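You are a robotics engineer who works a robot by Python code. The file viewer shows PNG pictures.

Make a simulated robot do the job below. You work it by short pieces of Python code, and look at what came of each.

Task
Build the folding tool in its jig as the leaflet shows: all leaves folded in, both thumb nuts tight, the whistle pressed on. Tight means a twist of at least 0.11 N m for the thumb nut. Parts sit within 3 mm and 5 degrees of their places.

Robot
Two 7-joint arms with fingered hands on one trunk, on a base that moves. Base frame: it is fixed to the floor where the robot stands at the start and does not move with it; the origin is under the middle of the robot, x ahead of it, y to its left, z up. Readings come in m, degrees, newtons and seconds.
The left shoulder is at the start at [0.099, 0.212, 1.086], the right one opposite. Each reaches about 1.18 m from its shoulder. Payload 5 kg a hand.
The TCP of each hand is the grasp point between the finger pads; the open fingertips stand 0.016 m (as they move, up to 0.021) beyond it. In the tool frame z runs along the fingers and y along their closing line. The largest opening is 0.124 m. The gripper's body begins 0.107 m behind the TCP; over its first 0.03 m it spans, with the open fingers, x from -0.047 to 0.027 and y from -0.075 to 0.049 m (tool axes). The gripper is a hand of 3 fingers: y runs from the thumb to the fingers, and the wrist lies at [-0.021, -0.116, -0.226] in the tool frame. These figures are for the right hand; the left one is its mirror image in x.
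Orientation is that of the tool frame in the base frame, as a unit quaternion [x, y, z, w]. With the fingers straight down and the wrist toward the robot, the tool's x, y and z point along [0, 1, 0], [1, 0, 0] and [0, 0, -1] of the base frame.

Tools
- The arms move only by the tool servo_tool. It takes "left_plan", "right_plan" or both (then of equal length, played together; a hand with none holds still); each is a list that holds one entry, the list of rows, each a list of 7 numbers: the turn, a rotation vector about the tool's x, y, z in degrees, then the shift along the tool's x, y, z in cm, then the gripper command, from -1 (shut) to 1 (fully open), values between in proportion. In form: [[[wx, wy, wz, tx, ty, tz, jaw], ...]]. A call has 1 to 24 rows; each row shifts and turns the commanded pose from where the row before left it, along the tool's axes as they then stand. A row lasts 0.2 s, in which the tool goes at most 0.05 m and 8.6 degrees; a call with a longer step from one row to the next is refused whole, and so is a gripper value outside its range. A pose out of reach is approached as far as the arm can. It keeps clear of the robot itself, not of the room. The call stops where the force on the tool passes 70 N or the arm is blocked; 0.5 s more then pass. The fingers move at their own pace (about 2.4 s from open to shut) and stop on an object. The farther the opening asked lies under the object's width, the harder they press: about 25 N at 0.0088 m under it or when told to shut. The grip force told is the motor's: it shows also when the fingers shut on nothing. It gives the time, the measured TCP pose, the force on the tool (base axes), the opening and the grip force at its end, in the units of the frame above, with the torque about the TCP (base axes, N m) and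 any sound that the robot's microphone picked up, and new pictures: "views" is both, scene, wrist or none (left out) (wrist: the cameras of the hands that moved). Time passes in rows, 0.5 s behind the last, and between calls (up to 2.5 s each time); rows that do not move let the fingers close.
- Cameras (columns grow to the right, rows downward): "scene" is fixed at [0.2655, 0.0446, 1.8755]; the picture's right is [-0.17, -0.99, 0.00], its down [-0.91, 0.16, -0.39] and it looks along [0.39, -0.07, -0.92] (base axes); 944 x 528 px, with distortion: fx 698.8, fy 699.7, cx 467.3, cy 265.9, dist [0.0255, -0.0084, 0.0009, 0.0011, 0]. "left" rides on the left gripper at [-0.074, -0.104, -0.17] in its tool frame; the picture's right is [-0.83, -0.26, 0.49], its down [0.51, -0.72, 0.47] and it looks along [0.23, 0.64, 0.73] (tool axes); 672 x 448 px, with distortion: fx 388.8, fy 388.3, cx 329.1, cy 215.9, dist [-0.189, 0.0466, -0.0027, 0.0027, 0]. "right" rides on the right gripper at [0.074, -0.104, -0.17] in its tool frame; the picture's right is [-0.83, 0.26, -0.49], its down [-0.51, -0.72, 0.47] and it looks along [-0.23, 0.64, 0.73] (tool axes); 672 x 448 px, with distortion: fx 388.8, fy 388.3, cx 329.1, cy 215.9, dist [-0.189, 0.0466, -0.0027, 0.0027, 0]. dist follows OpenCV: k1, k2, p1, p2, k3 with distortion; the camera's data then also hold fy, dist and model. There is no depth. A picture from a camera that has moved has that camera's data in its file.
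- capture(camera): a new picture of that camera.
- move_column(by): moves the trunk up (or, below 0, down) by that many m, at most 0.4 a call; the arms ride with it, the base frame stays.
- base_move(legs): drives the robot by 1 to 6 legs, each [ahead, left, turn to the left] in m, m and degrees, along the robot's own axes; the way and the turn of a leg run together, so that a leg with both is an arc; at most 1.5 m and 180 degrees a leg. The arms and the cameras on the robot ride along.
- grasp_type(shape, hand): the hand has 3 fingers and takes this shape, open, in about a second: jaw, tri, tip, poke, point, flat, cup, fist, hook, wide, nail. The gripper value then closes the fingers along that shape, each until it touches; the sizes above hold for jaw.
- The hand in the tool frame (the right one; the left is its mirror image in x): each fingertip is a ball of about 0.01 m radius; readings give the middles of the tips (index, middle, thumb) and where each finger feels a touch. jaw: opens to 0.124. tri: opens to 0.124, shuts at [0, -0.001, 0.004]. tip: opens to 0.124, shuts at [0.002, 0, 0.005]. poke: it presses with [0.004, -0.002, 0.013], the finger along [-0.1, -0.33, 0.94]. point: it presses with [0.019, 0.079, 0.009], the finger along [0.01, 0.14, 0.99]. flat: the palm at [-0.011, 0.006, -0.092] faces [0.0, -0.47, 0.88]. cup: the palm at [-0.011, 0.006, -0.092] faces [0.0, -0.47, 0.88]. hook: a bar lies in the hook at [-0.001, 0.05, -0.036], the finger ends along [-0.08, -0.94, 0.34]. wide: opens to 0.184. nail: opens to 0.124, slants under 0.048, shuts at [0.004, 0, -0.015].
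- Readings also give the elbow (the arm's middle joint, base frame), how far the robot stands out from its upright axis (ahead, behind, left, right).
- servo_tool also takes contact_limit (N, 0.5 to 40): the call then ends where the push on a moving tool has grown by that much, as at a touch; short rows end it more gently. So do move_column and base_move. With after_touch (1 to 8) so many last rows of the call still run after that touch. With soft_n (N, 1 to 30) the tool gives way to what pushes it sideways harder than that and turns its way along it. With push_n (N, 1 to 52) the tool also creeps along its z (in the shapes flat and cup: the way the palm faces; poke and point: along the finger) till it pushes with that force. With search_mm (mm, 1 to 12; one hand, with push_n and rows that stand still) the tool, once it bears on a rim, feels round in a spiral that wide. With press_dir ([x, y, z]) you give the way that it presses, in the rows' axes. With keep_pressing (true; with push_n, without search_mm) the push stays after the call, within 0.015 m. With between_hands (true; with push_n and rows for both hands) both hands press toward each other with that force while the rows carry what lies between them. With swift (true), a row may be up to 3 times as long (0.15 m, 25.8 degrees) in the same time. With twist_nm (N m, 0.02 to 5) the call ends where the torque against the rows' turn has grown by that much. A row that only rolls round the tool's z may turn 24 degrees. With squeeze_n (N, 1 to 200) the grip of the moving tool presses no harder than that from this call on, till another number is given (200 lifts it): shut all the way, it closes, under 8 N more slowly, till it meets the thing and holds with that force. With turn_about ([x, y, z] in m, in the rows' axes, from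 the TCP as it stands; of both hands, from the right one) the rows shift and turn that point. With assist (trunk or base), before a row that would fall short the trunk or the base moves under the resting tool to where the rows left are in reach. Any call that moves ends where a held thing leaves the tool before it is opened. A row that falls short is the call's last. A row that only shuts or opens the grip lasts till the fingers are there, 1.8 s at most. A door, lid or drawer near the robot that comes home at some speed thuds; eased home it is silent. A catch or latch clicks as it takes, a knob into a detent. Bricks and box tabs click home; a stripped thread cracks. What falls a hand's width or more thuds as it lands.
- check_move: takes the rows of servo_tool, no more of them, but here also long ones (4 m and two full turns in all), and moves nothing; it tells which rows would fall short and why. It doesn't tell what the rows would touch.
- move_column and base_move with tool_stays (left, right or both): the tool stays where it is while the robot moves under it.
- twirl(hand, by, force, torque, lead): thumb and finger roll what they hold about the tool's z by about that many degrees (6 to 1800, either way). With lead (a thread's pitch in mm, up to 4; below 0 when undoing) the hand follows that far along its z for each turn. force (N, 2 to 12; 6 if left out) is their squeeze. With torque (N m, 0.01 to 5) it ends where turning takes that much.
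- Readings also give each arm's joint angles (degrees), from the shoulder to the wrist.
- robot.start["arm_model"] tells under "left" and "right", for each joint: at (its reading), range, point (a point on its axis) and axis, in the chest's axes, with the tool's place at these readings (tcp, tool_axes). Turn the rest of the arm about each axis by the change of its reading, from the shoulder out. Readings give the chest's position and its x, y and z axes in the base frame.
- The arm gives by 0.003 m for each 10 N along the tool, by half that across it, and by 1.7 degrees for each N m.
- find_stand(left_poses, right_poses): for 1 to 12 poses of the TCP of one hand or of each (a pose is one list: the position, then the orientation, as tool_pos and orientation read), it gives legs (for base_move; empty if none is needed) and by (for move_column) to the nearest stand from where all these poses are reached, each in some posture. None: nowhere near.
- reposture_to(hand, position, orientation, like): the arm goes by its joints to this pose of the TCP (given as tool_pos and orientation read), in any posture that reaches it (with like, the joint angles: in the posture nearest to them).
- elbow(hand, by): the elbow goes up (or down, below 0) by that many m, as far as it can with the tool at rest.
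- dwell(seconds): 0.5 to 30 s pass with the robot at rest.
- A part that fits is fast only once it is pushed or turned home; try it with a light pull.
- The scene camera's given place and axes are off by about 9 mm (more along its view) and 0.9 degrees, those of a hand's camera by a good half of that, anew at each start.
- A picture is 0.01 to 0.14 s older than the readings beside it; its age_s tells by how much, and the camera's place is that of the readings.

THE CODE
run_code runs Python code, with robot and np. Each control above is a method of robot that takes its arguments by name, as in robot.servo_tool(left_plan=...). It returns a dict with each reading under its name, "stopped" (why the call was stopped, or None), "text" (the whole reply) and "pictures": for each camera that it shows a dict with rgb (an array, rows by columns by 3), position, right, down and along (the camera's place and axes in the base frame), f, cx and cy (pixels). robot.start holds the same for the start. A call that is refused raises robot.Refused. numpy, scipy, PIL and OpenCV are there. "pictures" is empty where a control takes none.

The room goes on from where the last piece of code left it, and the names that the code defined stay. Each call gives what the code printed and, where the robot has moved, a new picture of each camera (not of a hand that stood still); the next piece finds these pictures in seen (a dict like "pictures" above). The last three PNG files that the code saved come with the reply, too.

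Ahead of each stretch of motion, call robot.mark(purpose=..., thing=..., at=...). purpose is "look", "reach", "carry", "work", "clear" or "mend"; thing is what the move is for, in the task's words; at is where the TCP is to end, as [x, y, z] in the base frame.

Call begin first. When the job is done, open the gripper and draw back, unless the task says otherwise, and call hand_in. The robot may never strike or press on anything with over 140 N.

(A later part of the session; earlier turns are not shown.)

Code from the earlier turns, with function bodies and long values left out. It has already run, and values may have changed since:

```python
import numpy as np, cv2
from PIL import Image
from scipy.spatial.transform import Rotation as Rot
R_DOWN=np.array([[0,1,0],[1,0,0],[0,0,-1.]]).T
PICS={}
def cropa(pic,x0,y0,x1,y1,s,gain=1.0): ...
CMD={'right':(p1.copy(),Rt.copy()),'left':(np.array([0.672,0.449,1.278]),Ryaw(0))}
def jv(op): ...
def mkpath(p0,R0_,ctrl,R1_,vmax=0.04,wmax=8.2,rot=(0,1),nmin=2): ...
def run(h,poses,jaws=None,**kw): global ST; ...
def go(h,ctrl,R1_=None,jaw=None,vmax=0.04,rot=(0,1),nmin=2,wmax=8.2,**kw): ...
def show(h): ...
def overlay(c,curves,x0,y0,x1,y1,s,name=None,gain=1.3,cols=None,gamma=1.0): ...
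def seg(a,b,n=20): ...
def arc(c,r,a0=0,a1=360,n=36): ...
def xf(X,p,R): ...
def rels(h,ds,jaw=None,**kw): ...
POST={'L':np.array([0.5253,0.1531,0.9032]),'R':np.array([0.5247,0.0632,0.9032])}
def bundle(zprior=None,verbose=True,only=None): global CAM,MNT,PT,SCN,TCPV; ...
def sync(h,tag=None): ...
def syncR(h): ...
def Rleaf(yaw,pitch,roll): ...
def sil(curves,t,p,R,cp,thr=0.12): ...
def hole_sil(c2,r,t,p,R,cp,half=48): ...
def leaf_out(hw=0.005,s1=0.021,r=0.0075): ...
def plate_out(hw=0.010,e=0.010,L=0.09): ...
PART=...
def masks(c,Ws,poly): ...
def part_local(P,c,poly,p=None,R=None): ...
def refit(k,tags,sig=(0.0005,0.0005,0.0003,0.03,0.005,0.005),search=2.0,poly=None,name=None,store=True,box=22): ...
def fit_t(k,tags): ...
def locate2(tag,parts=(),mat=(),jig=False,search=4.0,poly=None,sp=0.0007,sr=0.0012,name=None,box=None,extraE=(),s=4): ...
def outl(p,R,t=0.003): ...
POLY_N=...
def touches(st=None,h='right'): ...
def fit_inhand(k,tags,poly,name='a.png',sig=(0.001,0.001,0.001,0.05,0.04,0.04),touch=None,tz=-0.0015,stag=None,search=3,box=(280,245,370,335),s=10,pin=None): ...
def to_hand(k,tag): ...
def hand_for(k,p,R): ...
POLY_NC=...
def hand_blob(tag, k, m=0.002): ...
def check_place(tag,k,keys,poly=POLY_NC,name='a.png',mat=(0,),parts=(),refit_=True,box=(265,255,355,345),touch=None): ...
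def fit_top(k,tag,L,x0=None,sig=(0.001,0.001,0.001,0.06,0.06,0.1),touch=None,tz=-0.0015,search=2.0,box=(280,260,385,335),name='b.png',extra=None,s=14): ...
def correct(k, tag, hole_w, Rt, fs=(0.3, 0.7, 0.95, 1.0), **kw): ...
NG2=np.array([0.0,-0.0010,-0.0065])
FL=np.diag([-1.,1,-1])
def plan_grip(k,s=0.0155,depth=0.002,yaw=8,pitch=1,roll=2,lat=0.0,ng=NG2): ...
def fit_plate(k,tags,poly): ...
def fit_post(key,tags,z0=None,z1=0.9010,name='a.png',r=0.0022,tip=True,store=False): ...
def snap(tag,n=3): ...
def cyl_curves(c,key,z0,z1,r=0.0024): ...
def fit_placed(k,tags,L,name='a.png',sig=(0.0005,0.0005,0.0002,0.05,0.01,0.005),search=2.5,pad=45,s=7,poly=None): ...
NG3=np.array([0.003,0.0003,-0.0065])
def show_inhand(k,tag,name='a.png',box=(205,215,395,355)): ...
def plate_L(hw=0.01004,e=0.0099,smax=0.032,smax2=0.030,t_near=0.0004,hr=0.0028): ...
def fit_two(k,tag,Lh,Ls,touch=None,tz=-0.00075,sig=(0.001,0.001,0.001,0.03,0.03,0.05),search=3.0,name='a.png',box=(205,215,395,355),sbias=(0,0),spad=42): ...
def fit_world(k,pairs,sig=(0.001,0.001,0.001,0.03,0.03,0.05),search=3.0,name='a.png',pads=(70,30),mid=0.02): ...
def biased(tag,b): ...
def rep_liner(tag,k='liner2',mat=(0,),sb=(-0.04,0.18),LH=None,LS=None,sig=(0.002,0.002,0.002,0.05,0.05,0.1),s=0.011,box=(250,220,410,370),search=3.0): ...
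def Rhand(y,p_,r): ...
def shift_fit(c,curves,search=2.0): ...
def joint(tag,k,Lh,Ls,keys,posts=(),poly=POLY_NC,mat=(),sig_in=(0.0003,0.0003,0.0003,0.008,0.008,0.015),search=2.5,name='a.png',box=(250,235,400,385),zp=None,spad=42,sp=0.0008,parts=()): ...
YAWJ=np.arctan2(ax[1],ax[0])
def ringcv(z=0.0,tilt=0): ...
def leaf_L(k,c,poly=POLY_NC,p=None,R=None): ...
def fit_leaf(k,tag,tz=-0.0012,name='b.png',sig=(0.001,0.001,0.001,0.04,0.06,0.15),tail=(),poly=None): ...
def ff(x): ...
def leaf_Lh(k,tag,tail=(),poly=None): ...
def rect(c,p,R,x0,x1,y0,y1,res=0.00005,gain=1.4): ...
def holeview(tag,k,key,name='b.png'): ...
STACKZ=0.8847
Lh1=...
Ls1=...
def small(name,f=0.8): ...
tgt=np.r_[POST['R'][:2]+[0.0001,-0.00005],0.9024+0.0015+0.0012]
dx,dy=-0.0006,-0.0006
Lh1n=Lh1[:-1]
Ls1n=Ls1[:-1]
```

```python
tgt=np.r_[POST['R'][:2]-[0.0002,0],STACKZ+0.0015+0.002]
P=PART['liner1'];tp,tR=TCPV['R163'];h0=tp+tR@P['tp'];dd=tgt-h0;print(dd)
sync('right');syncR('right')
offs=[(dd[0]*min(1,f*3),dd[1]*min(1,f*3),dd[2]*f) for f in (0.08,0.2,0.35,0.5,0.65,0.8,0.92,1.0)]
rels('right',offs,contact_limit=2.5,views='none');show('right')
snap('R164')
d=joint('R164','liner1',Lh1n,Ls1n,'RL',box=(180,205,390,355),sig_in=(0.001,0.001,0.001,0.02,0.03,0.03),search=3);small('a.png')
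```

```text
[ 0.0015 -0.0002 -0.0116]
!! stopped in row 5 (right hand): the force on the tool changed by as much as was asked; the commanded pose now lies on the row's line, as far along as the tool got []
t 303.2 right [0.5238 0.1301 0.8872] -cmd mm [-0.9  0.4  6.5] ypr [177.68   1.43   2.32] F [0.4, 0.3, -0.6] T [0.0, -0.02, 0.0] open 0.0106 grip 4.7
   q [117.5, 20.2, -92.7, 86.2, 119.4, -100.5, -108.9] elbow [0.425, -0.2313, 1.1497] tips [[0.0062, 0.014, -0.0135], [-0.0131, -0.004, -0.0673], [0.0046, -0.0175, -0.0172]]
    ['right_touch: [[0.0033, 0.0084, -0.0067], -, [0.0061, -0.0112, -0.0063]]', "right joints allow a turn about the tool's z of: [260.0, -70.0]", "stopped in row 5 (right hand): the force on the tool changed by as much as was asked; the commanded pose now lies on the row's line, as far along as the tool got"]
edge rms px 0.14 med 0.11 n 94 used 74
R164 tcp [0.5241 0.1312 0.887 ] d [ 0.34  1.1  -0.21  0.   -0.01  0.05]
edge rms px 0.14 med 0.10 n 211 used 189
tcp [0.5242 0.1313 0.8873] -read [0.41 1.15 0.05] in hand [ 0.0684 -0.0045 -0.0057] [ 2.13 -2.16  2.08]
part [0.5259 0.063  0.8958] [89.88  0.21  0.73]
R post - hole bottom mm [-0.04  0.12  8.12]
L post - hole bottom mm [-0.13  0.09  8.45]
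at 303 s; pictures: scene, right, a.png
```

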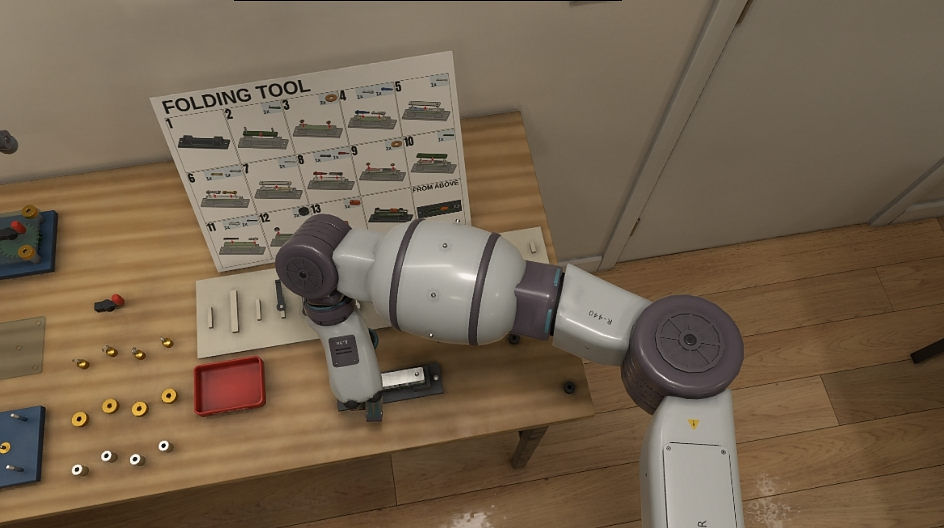

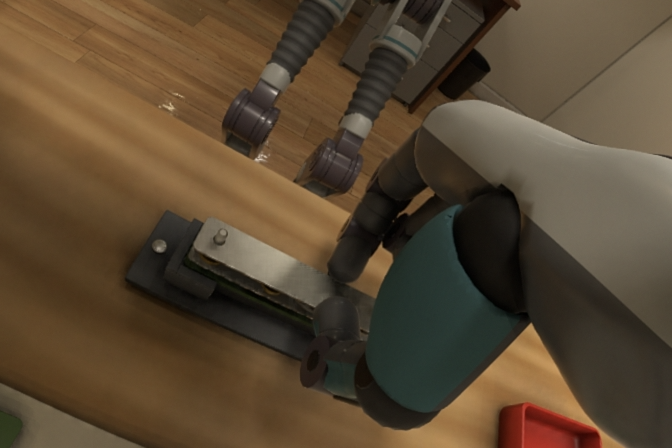

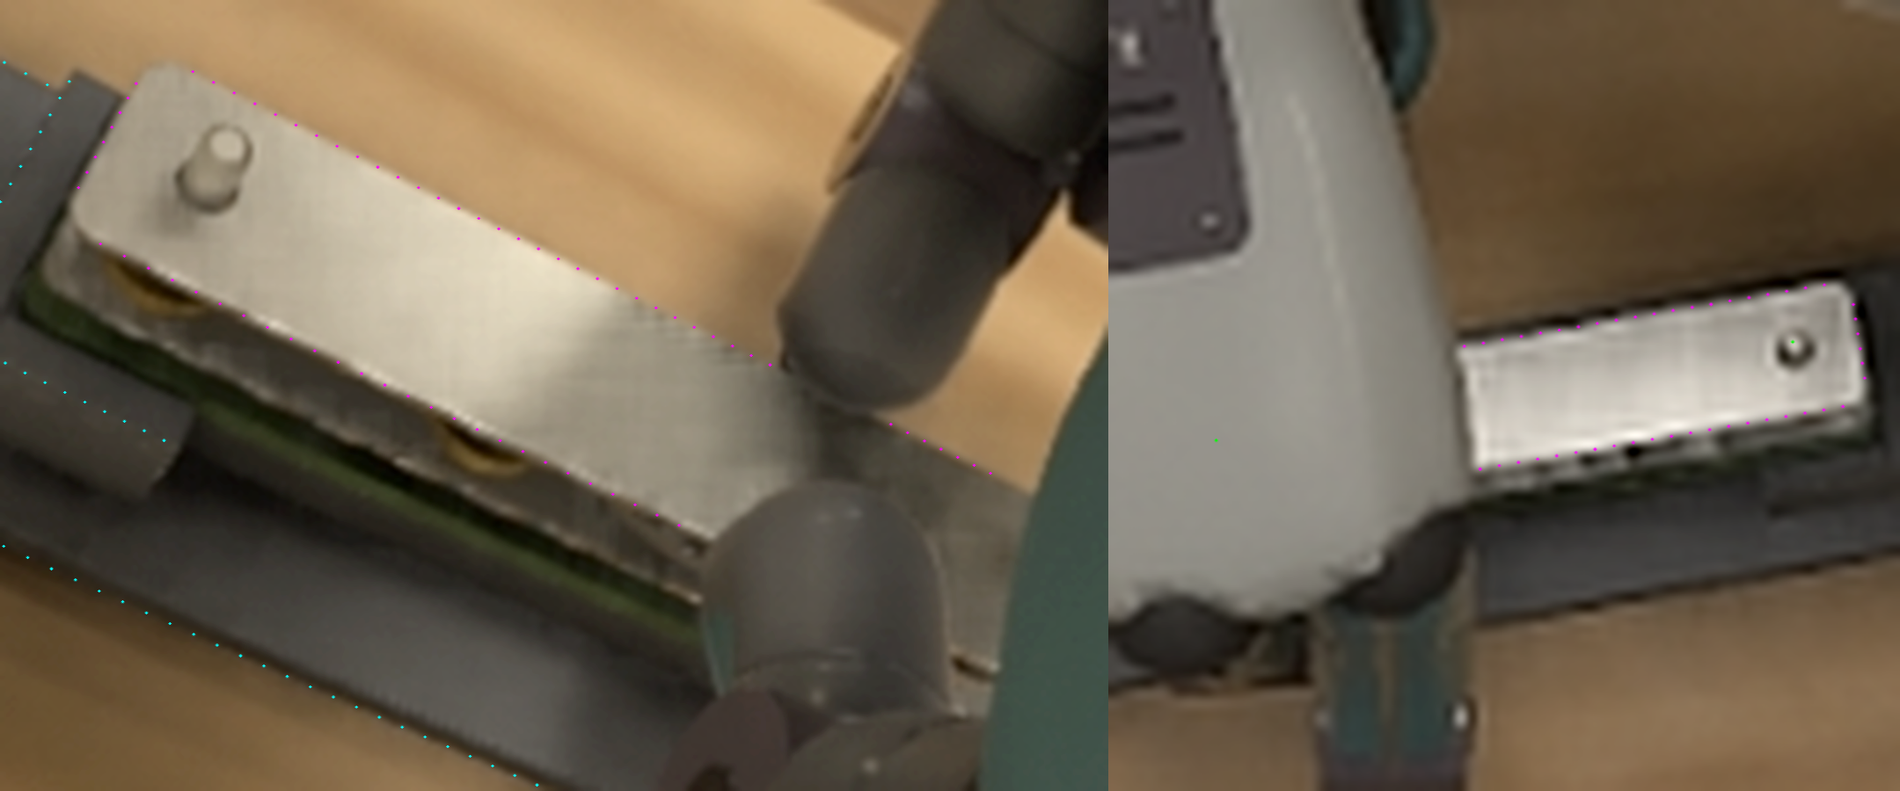

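```python
sync('right');syncR('right')
rels('right',[(0,0,-z) for z in (0.0007,0.0016,0.0028,0.0042,0.0056,0.0068,0.0076)],contact_limit=3,views='none');show('right')
snap('R165')
d=joint('R165','liner1',Lh1n,Ls1n,'RL',box=(180,205,390,355),sig_in=(0.001,0.001,0.001,0.02,0.03,0.03),search=3);small('a.png')
```

```text
t 304.9 right [0.5257 0.1309 0.8791] -cmd mm [ 1.9  0.8 -0.5] ypr [177.68   1.43   2.32] F [-0.6, -0.8, 0.1] T [0.0, -0.02, 0.0] open 0.0105 grip 4.9
   q [116.9, 20.2, -92.8, 85.9, 118.8, -100.3, -109.2] elbow [0.4263, -0.2318, 1.146] tips [[0.0062, 0.014, -0.0135], [-0.0131, -0.004, -0.0673], [0.0046, -0.0175, -0.0172]]
    ['right_touch: [[0.0024, 0.0083, -0.0075], -, [0.0064, -0.0102, -0.0074]]', "right joints allow a turn about the tool's z of: [260.0, -70.0]"]
edge rms px 0.14 med 0.09 n 93 used 72
R165 tcp [0.5248 0.1309 0.879 ] d [-0.91  0.02 -0.06 -0.   -0.    0.05]
edge rms px 0.17 med 0.11 n 210 used 185
tcp [0.5248 0.1309 0.8791] -read [-0.92  0.04 -0.02] in hand [ 0.0684 -0.0044 -0.0055] [ 2.04 -2.18  1.93]
part [0.5263 0.0627 0.8875] [89.78  0.19  0.57]
R post - hole bottom mm [-0.45  0.5  16.41]
L post - hole bottom mm [-0.69  0.47 16.71]
at 305 s; pictures: scene, right, a.png
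```

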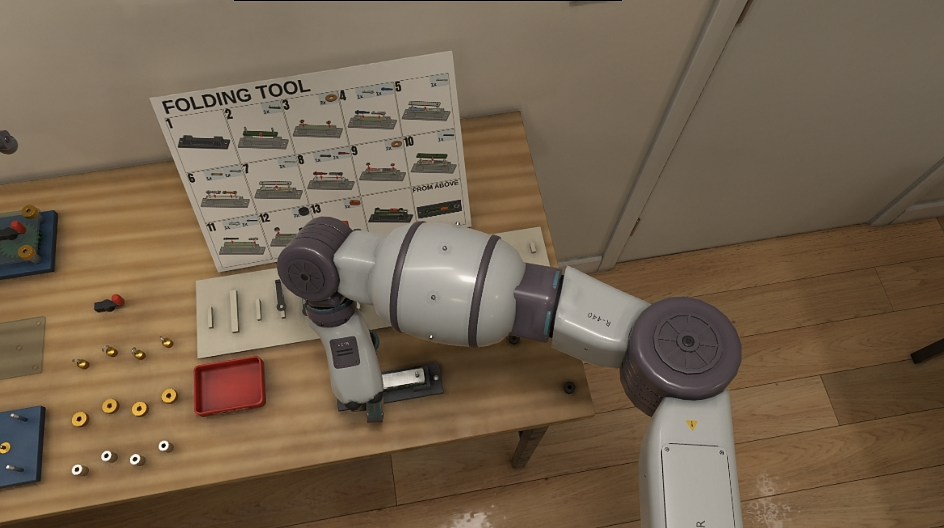

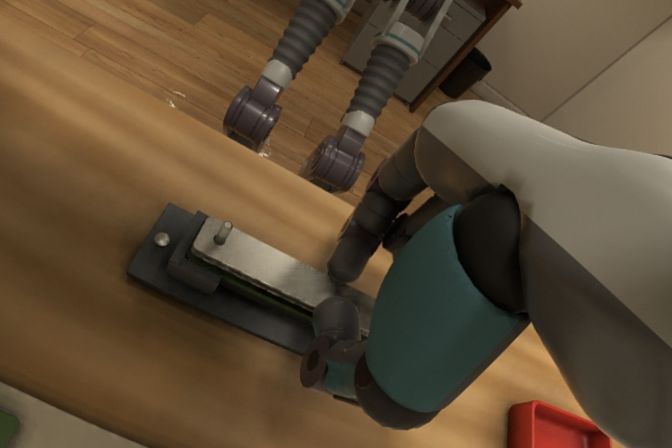

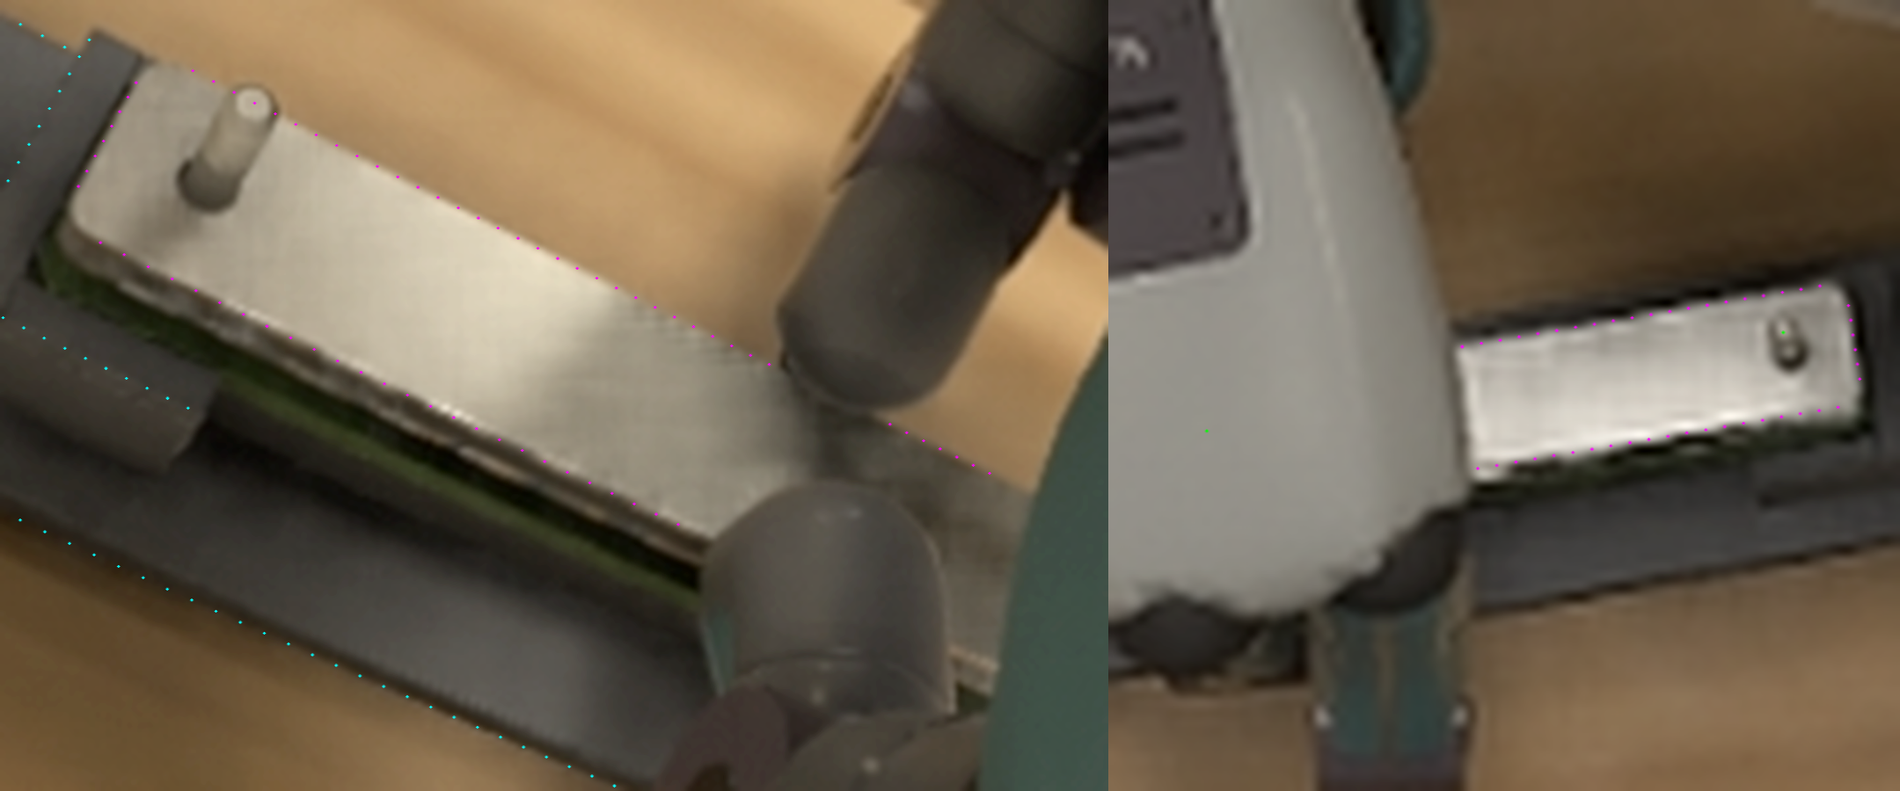

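```python
sync('right');syncR('right')
robot.mark(purpose='clear',thing='liner',at=[float(v) for v in CMD['right'][0]+[0,0,0.036]])
rels('right',[(0,0,0)],jv(0.023),views='none');show('right')
rels('right',[(0,0,z) for z in (0.004,0.014,0.026,0.036)],views='none');show('right')
snap('R166')
tp,tR,E=locate2('R166',(),mat=(),jig=True,poly=POLY_N,search=4.5)
P=PART['liner1'];P['p']=np.r_[POST['R'][:2],STACKZ+0.0015];P['R']=Rleaf(YAWJ,0,0)
c=CAM['R166'];cv=[xf(X,P['p'],P['R']) for X in P['out']]+[seg(POST[k]-[0,0,0.016],POST[k],8) for k in 'LR']
overlay(c,cv,170,220,400,380,6,'a.png',gain=1.3,gamma=0.85,cols=[(255,0,255)]*9)
```

```text
t 306.4 right [0.5258 0.1309 0.8793] -cmd mm [0.1 0.  0.2] ypr [177.68   1.43   2.32] F [1.2, 0.1, 0.6] T [0.0, -0.03, 0.02] open 0.0225 grip 0.0
   q [116.9, 20.1, -92.8, 85.9, 118.8, -100.3, -109.2] elbow [0.4263, -0.2318, 1.146] tips [[0.0052, 0.0206, -0.0137], [-0.0134, -0.0037, -0.0578], [0.0029, -0.0225, -0.0166]]
    ['left_mean force: [0.12, 0.21, -0.05]', 'right_mean force: [-0.17, 0.11, 0.01]', "right joints allow a turn about the tool's z of: [260.0, -70.0]"]
t 307.6 right [0.5257 0.13   0.9154] -cmd mm [ 0.  -0.9  0.3] ypr [177.68   1.43   2.32] F [0.5, -0.6, 0.0] T [-0.01, 0.0, 0.0] open 0.0226 grip 0.1
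   q [118.9, 20.4, -91.4, 86.6, 120.8, -102.1, -107.8] elbow [0.4261, -0.2327, 1.1627] tips [[0.0052, 0.0206, -0.0137], [-0.013, -0.0038, -0.0572], [0.0029, -0.0225, -0.0166]]
    ["right joints allow a turn about the tool's z of: [260.0, -70.0]"]
edge rms px 0.12 med 0.07 n 98 used 85
R166 tcp [0.524  0.1306 0.9155] d [-1.65  0.59  0.12  0.01  0.01  0.03]
at 308 s; pictures: scene, right, a.png
```

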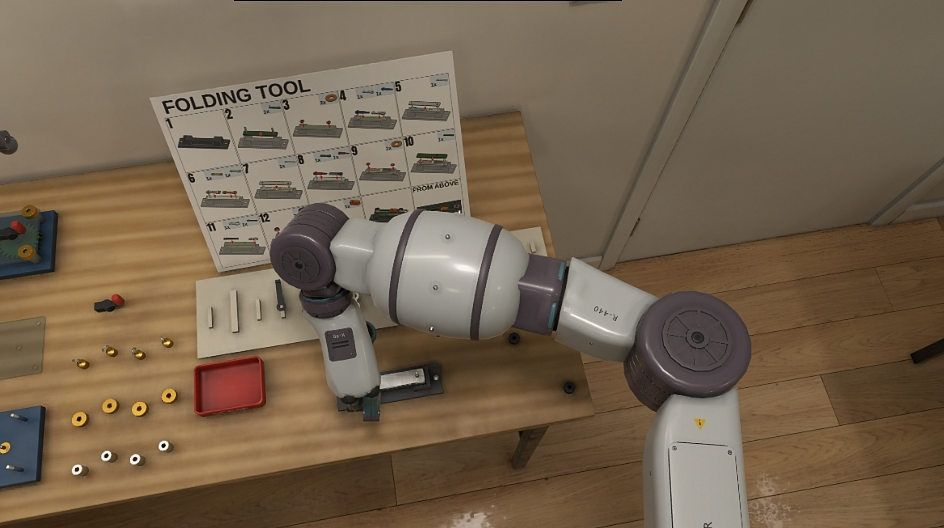

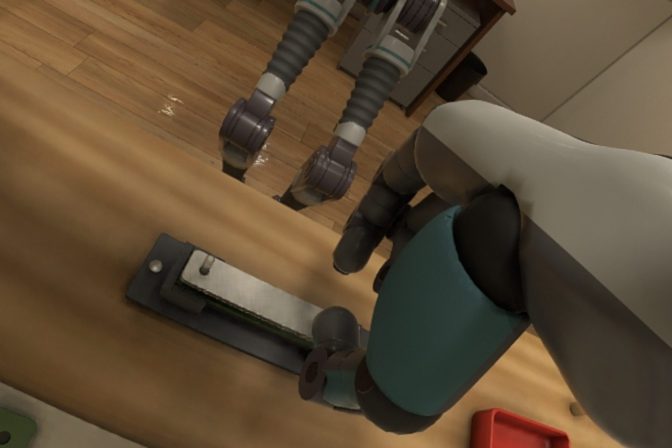

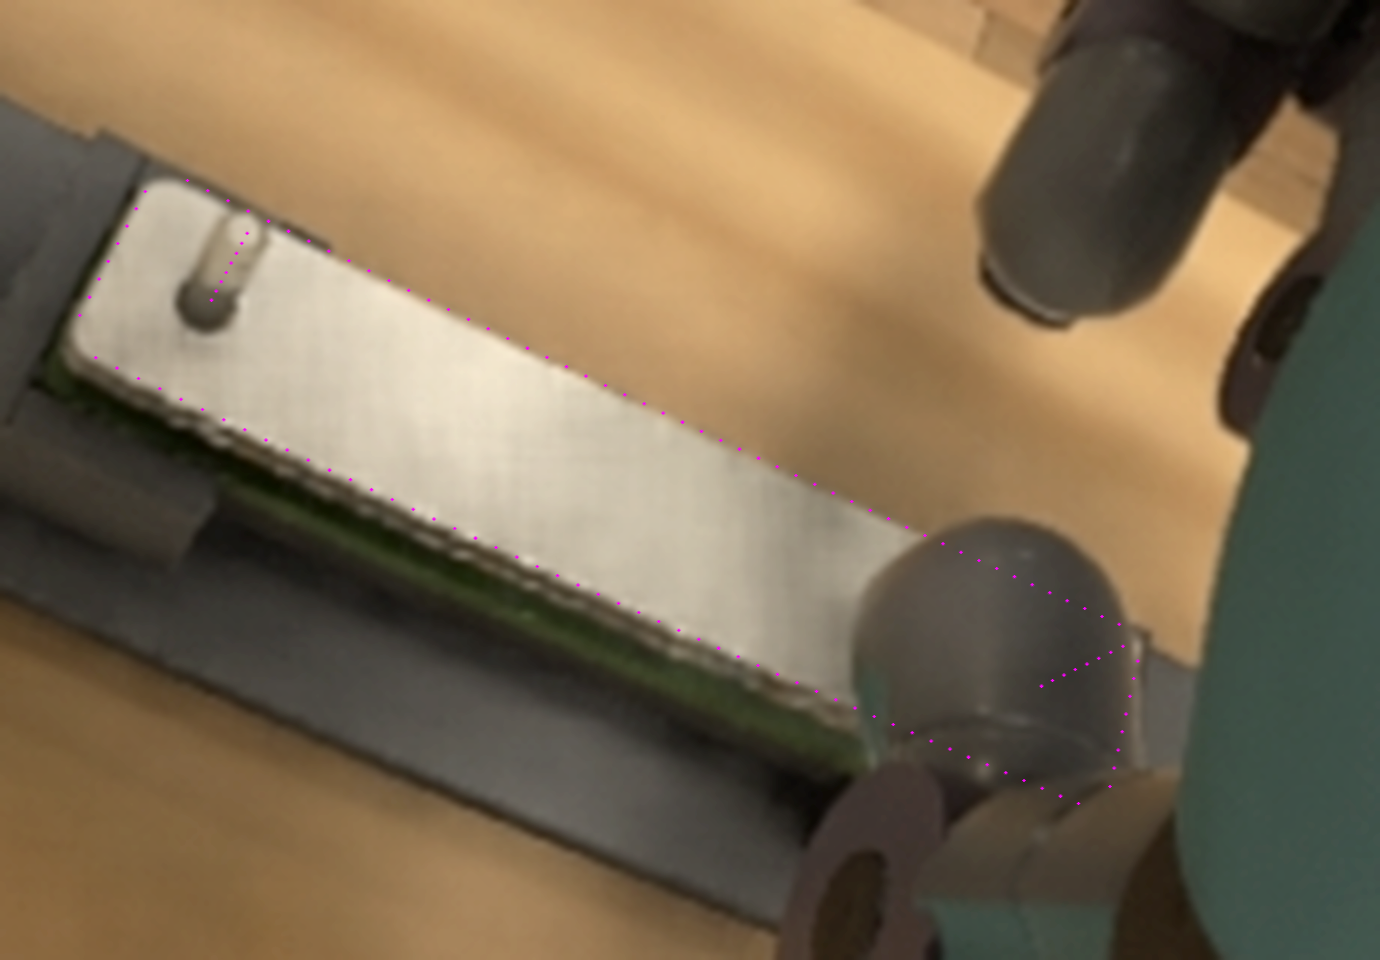

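```python
PART['liner1']['holes']=[]
P=PART['file']
fit_world('file',[('R153',part_local(P,CAM['R153'],POLY_NC)),('SR153',part_local(P,CAM['SR153'],[]))],sig=(0.001,0.001,0.0002,0.001,0.001,0.001),pads=(40,25),mid=0.015,name=None)
ims=[]
for k in ('file','clip','ring','red'):
    P=PART[k]
    ims.append(np.hstack([rect(CAM[t],P['p'],P['R'],-0.012,0.052,-0.012,0.012,res=0.00007,gain=1.3) for t in ('R153','SR153')]))
Image.fromarray(np.vstack(ims)).save('a.png')
```

```text
edge rms px 0.26 med 0.22 n 90 used 84
file [0.6654 0.2188 0.8664] ypr [-0.02  0.    0.01]
at 308 s; pictures: a.png
```

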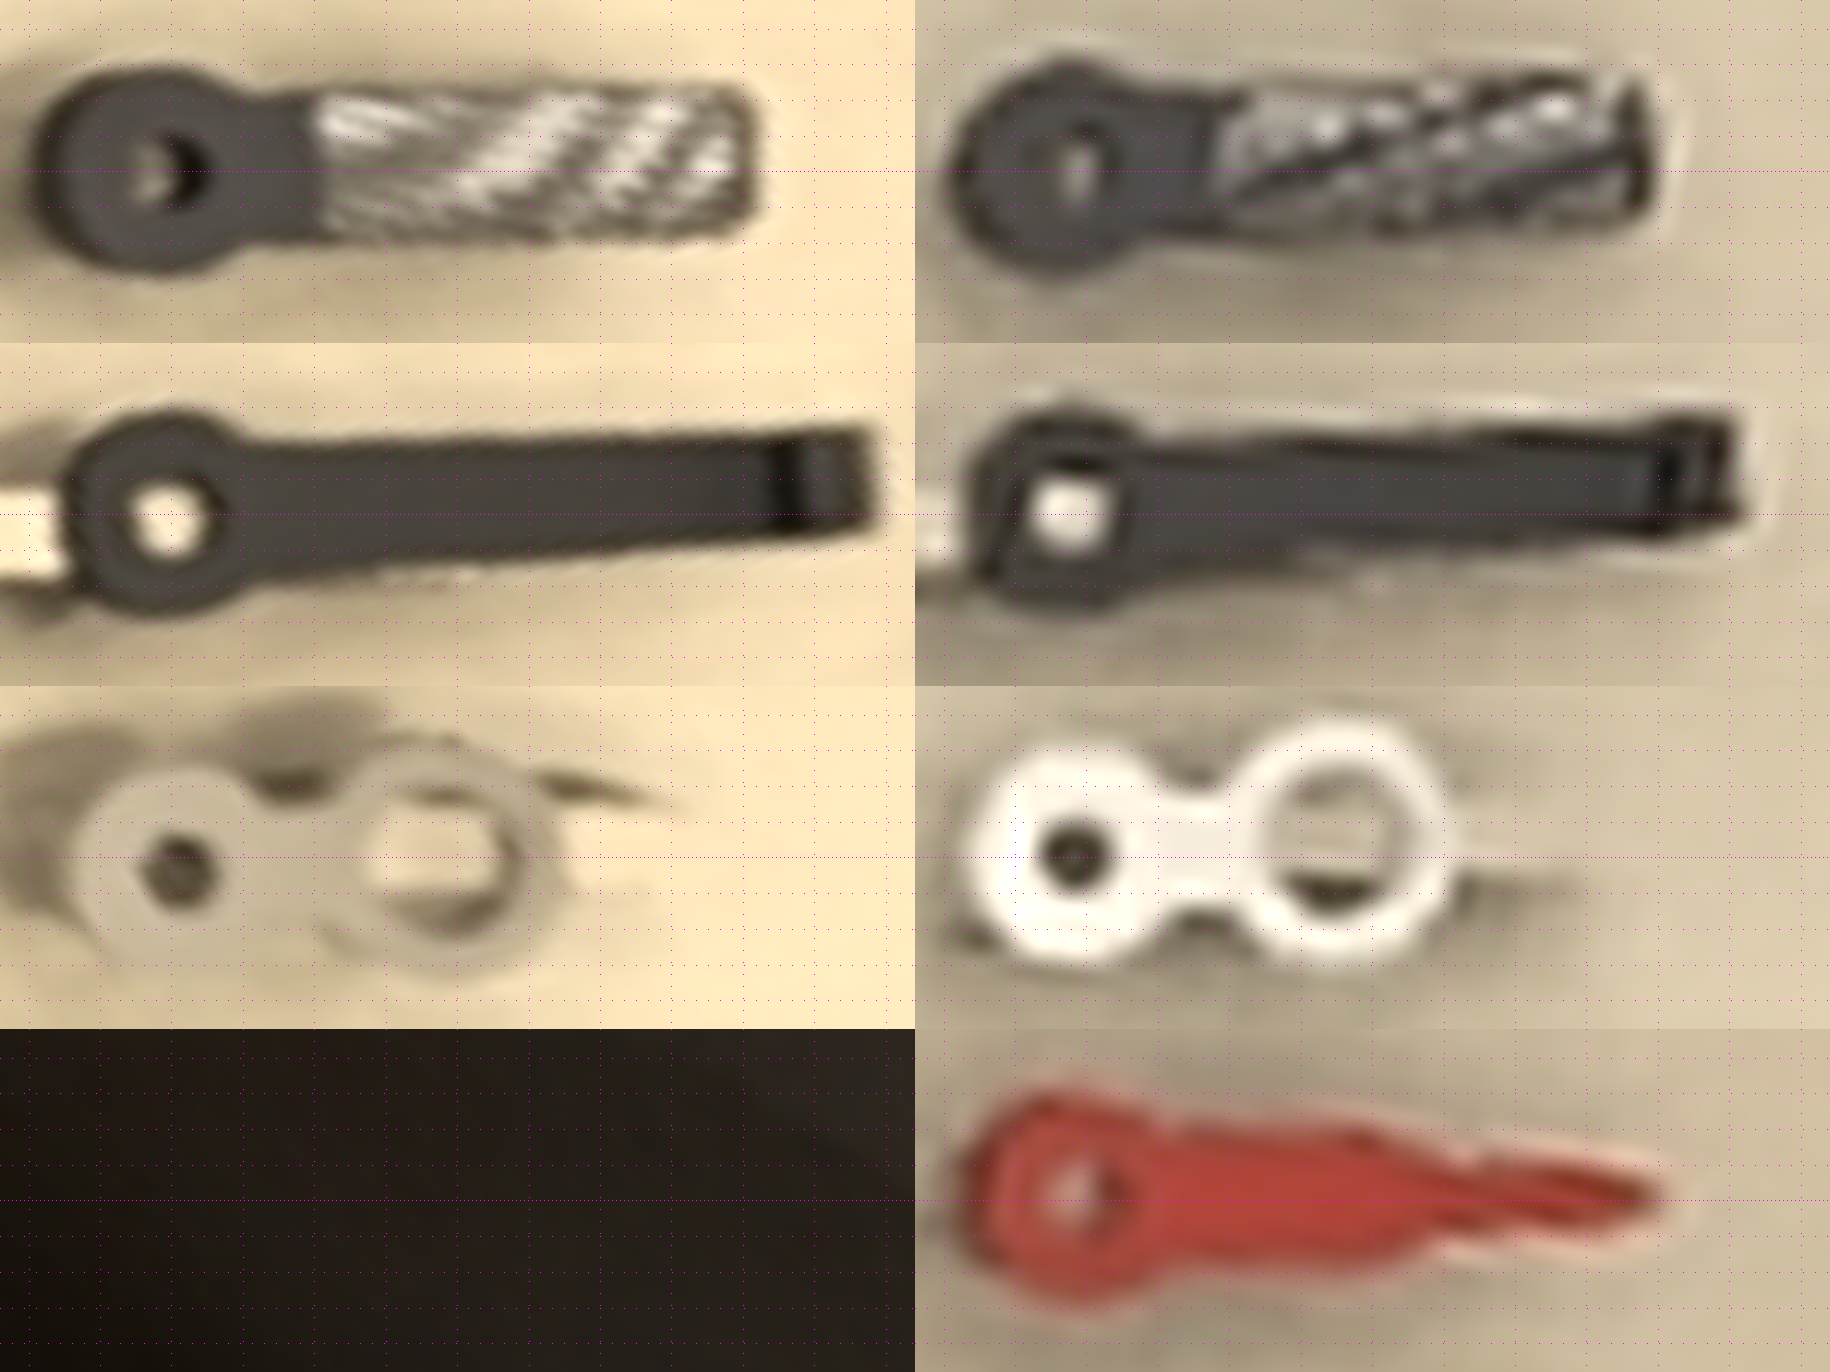

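```python
P=PART['file'];P['out']=leaf_out(0.0052,0.036);P['R']=Rleaf(np.radians(1),0,0)
Pc=PART['clip'];Pc['R']=Rleaf(np.radians(2.5),0,0);Pc['out']=[arc([0,0,0],0.0075,50,310,30),seg([0.008,-0.0047,0],[0.040,-0.0038,0],16),seg([0.040,0.0038,0],[0.008,0.0047,0],16)]
fit_world('file',[('R153',part_local(P,CAM['R153'],POLY_NC)),('SR153',part_local(P,CAM['SR153'],[]))],sig=(0.001,0.001,0.0002,0.03,0.001,0.001),pads=(40,25),mid=0.015,name='b.png')
fit_world('clip',[('R153',part_local(Pc,CAM['R153'],POLY_NC)),('SR153',part_local(Pc,CAM['SR153'],[]))],sig=(0.001,0.001,0.0002,0.03,0.001,0.001),pads=(40,25),mid=0.015,name=None)
print(NG2,NG3)
pg,Rg=plan_grip('file',s=0.016,depth=0.002,yaw=7,pitch=1,roll=-0.8,ng=NG3)
print(pg,np.round(Rot.from_matrix(Rg@R_DOWN.T).as_euler('ZYX',degrees=True),2))
print('edges',[np.round((P['tp']+P['tR']@[0.016,l,0])*1000,1) for l in (0.005,-0.005)])
robot.mark(purpose='reach',thing='file leaf',at=[float(v) for v in pg])
sync('right');syncR('right');p0=CMD['right'][0]
path=mkpath(*CMD['right'],[p0+[0.02,0.01,0.02],pg+[-0.02,-0.01,0.06],pg+[0,0,0.012]],Rg,0.04,8.2,(0,0.9))
run('right',path,jv(0.0105),views='none');show('right')
snap('R167')
tp,tR,E=locate2('R167',('file','clip'),mat=(0,),poly=POLY_N,search=5,name='a.png',box=(150,150,480,448),s=3)
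to_hand('file','R167')
print(P['tp'],np.round(Rot.from_matrix(FL@P['tR']).as_euler('ZYX',degrees=True),2))
print('edges',[np.round((P['tp']+P['tR']@[0.016,l,0])*1000,1) for l in (0.005,-0.005)])
```

```text
edge rms px 0.30 med 0.27 n 130 used 120
file [0.6651 0.2188 0.8667] ypr [ 1.64 -0.    0.  ]
edge rms px 0.26 med 0.23 n 154 used 154
clip [0.6803 0.2583 0.8647] ypr [ 2.9 -0.  -0. ]
[ 0.     -0.001  -0.0065] [ 0.003   0.0003 -0.0065]
[0.684  0.2187 0.8581] [84.64 -0.67  1.09]
edges [array([ 3.6,  5.3, -8.4]), array([ 2.4, -4.6, -8.6])]
t 310.9 right [0.6847 0.2196 0.8706] -cmd mm [0.7 0.9 0.5] ypr [84.6  -0.74  1.41] F [0.7, -0.2, -0.8] T [0.01, -0.01, 0.02] open 0.0118 grip 0.1
   q [118.4, 21.6, -96.1, 77.0, 112.6, -51.2, -38.3] elbow [0.4247, -0.2433, 1.1512] tips [[0.0047, 0.0158, -0.0147], [-0.013, -0.0038, -0.0572], [0.0037, -0.0161, -0.0173]]
    ["right joints allow a turn about the tool's z of: [210.0, -130.0]"]
edge rms px 0.15 med 0.10 n 141 used 137
R167 tcp [0.685  0.2196 0.8704] d [ 0.34 -0.01 -0.15 -0.01  0.    0.04]
[ 0.0197 -0.0027  0.0042] [ 7.   -1.32 -0.89]
edges [array([4.4, 4.2, 3.9]), array([ 3.2, -5.7,  3.8])]
at 311 s; pictures: scene, right, b.png, a.png
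```

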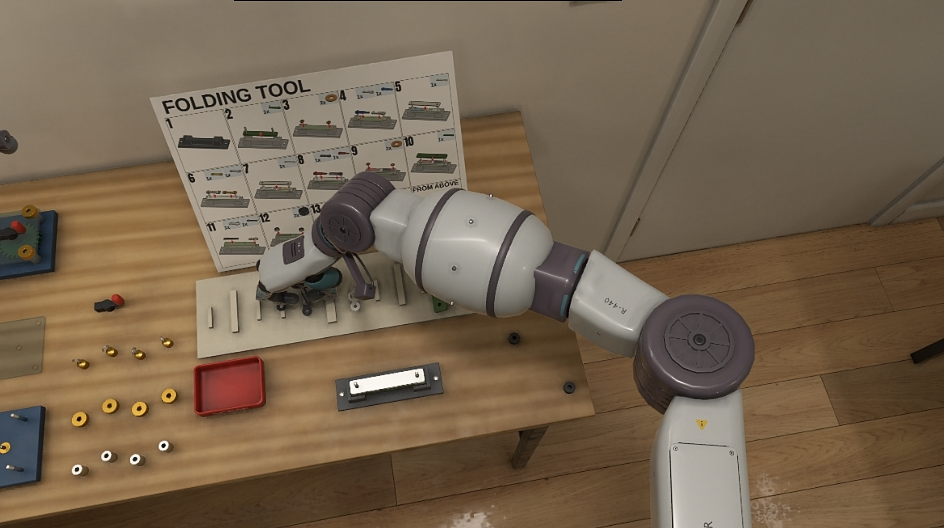

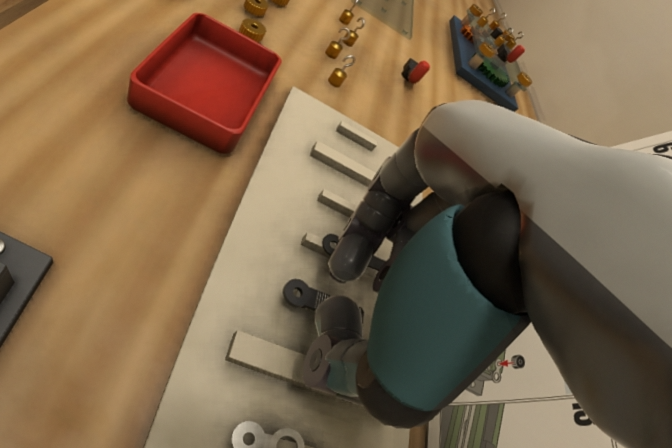

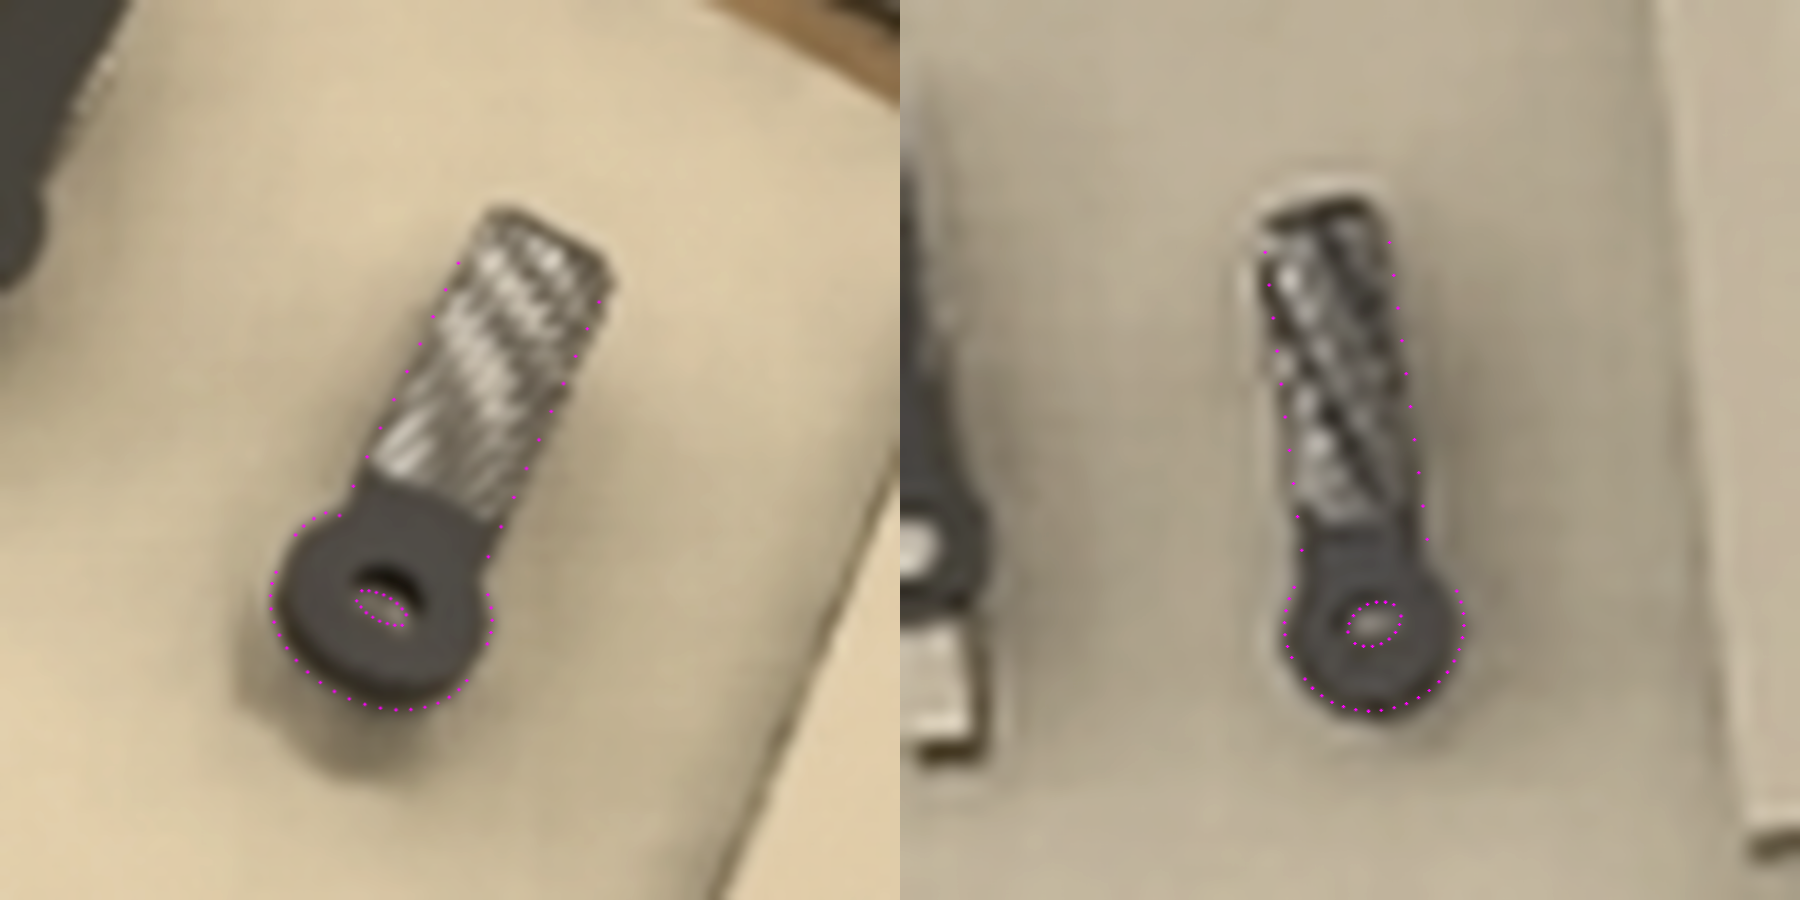

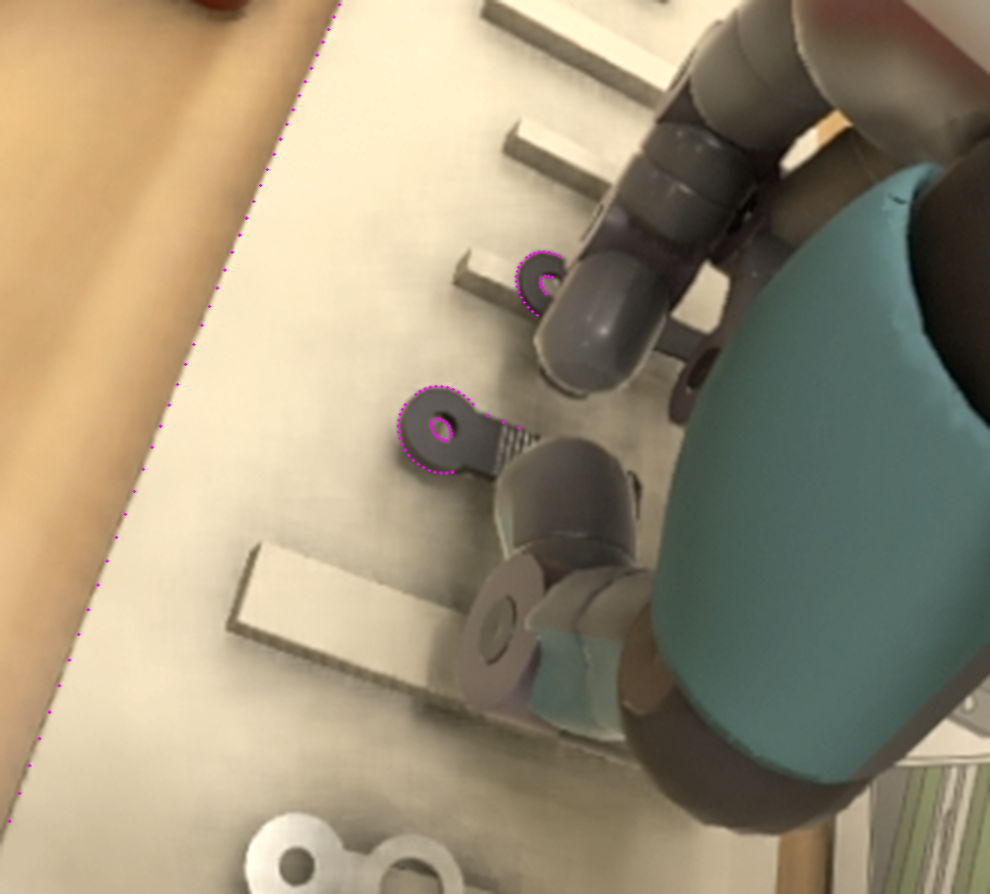

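```python
for k in ('blue','opener','yellow','wrench'):
    P=PART[k];s=(P['tp'][0]-0.004)/(-P['tR'][0,0])
    print(k,np.round(s,4),np.round((P['tp']+P['tR']@[s,0,0])*1000,1),np.round((P['tp']+P['tR']@[s,0,-0.0015])*1000,1),np.round(Rot.from_matrix(FL@P['tR']).as_euler('ZYX',degrees=True),2))
for t,k,p in (('R143','wrench',None),):
    pass
Image.fromarray(np.hstack([cropa(PICS[t],280,230,390,340,5,1.4) for t in ('R143','R144','R145')])).save('a.png')
```

```text
blue 0.0143 [ 4.  -1.3 -9.2] [ 3.8 -1.2 -7.7] [ 7.06 -7.24  4.26]
opener 0.0136 [ 4. -1. -9.] [ 4.  -0.7 -7.6] [10.04 -3.07 10.28]
yellow 0.0128 [ 4.  -0.8 -8.7] [ 4.  -1.3 -7.3] [ -0.75  -2.14 -19.55]
wrench 0.0134 [ 4.  -1.  -7.5] [ 4.  -0.9 -6. ] [ 6.52 -1.07  3.77]
at 311 s; pictures: a.png
```

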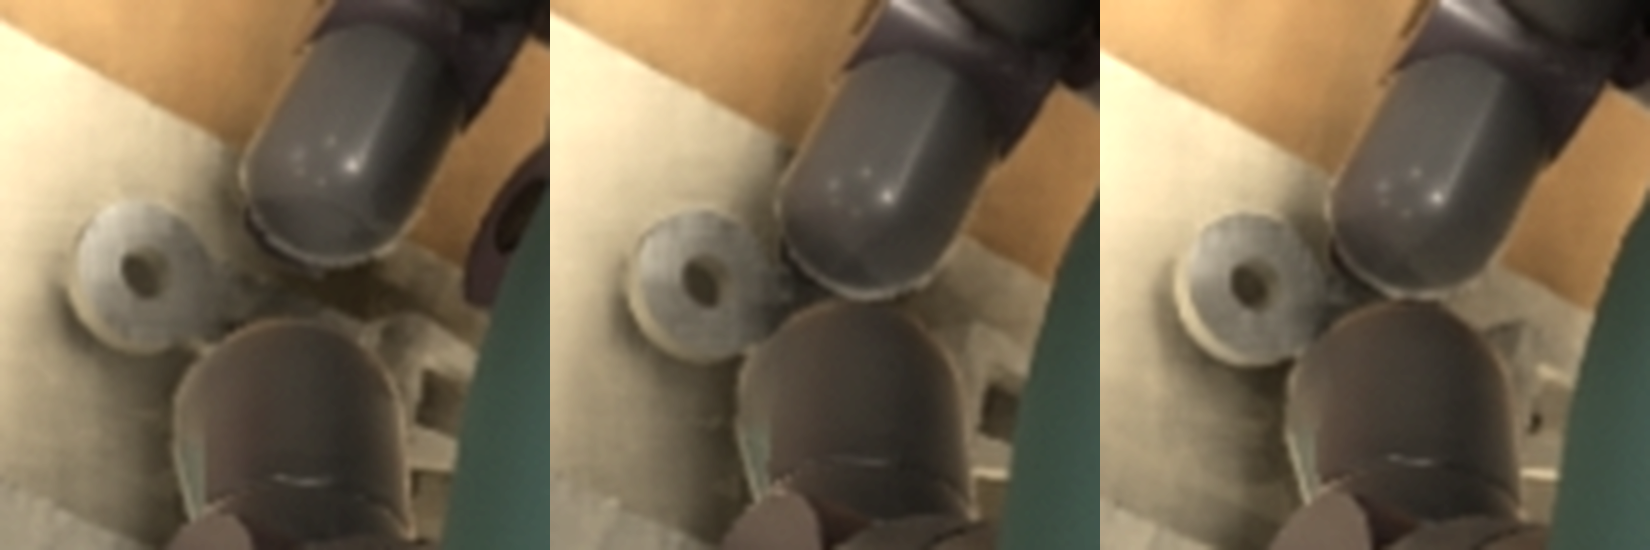

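```python
NGF=np.array([0.003,-0.001,-0.0065])
pg,Rg=plan_grip('file',s=0.0165,depth=0.002,yaw=7,pitch=1,roll=-0.8,ng=NGF)
tp,tR=TCPV['R167'];CMD['right']=(tp.copy(),tR.copy())
go('right',pg+[0,0,0.0002],Rg,vmax=0.003,contact_limit=1.5,views='none');show('right')
snap('R168')
tp,tR,E=locate2('R168',('file','clip'),mat=(0,),poly=POLY_N,search=4,name='a.png',box=(200,180,420,400),s=4)
to_hand('file','R168');P=PART['file']
print(P['tp'],np.round(Rot.from_matrix(FL@P['tR']).as_euler('ZYX',degrees=True),2))
print('edges',[np.round((P['tp']+P['tR']@[0.016,l,0])*1000,1) for l in (0.005,-0.005)])
```

```text
t 312.5 right [0.6843 0.2197 0.8576] -cmd mm [-0.3 -0.3 -0.7] ypr [84.61 -0.66  0.6 ] F [-0.1, 0.5, 0.3] T [-0.01, -0.01, 0.01] open 0.0118 grip 0.0
   q [117.5, 21.5, -96.3, 77.2, 111.5, -50.2, -38.3] elbow [0.4212, -0.2433, 1.1465] tips [[0.0047, 0.0158, -0.0147], [-0.013, -0.0038, -0.0572], [0.0037, -0.0161, -0.0173]]
    ["right joints allow a turn about the tool's z of: [200.0, -130.0]"]
edge rms px 0.15 med 0.10 n 122 used 118
R168 tcp [0.6847 0.2205 0.858 ] d [ 0.36  0.8   0.39 -0.02  0.    0.09]
[ 0.0194 -0.0034 -0.0085] [ 6.95 -0.53 -0.71]
edges [array([ 4.1,  3.5, -8.6]), array([ 2.9, -6.5, -8.7])]
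at 313 s; pictures: scene, right, a.png
```

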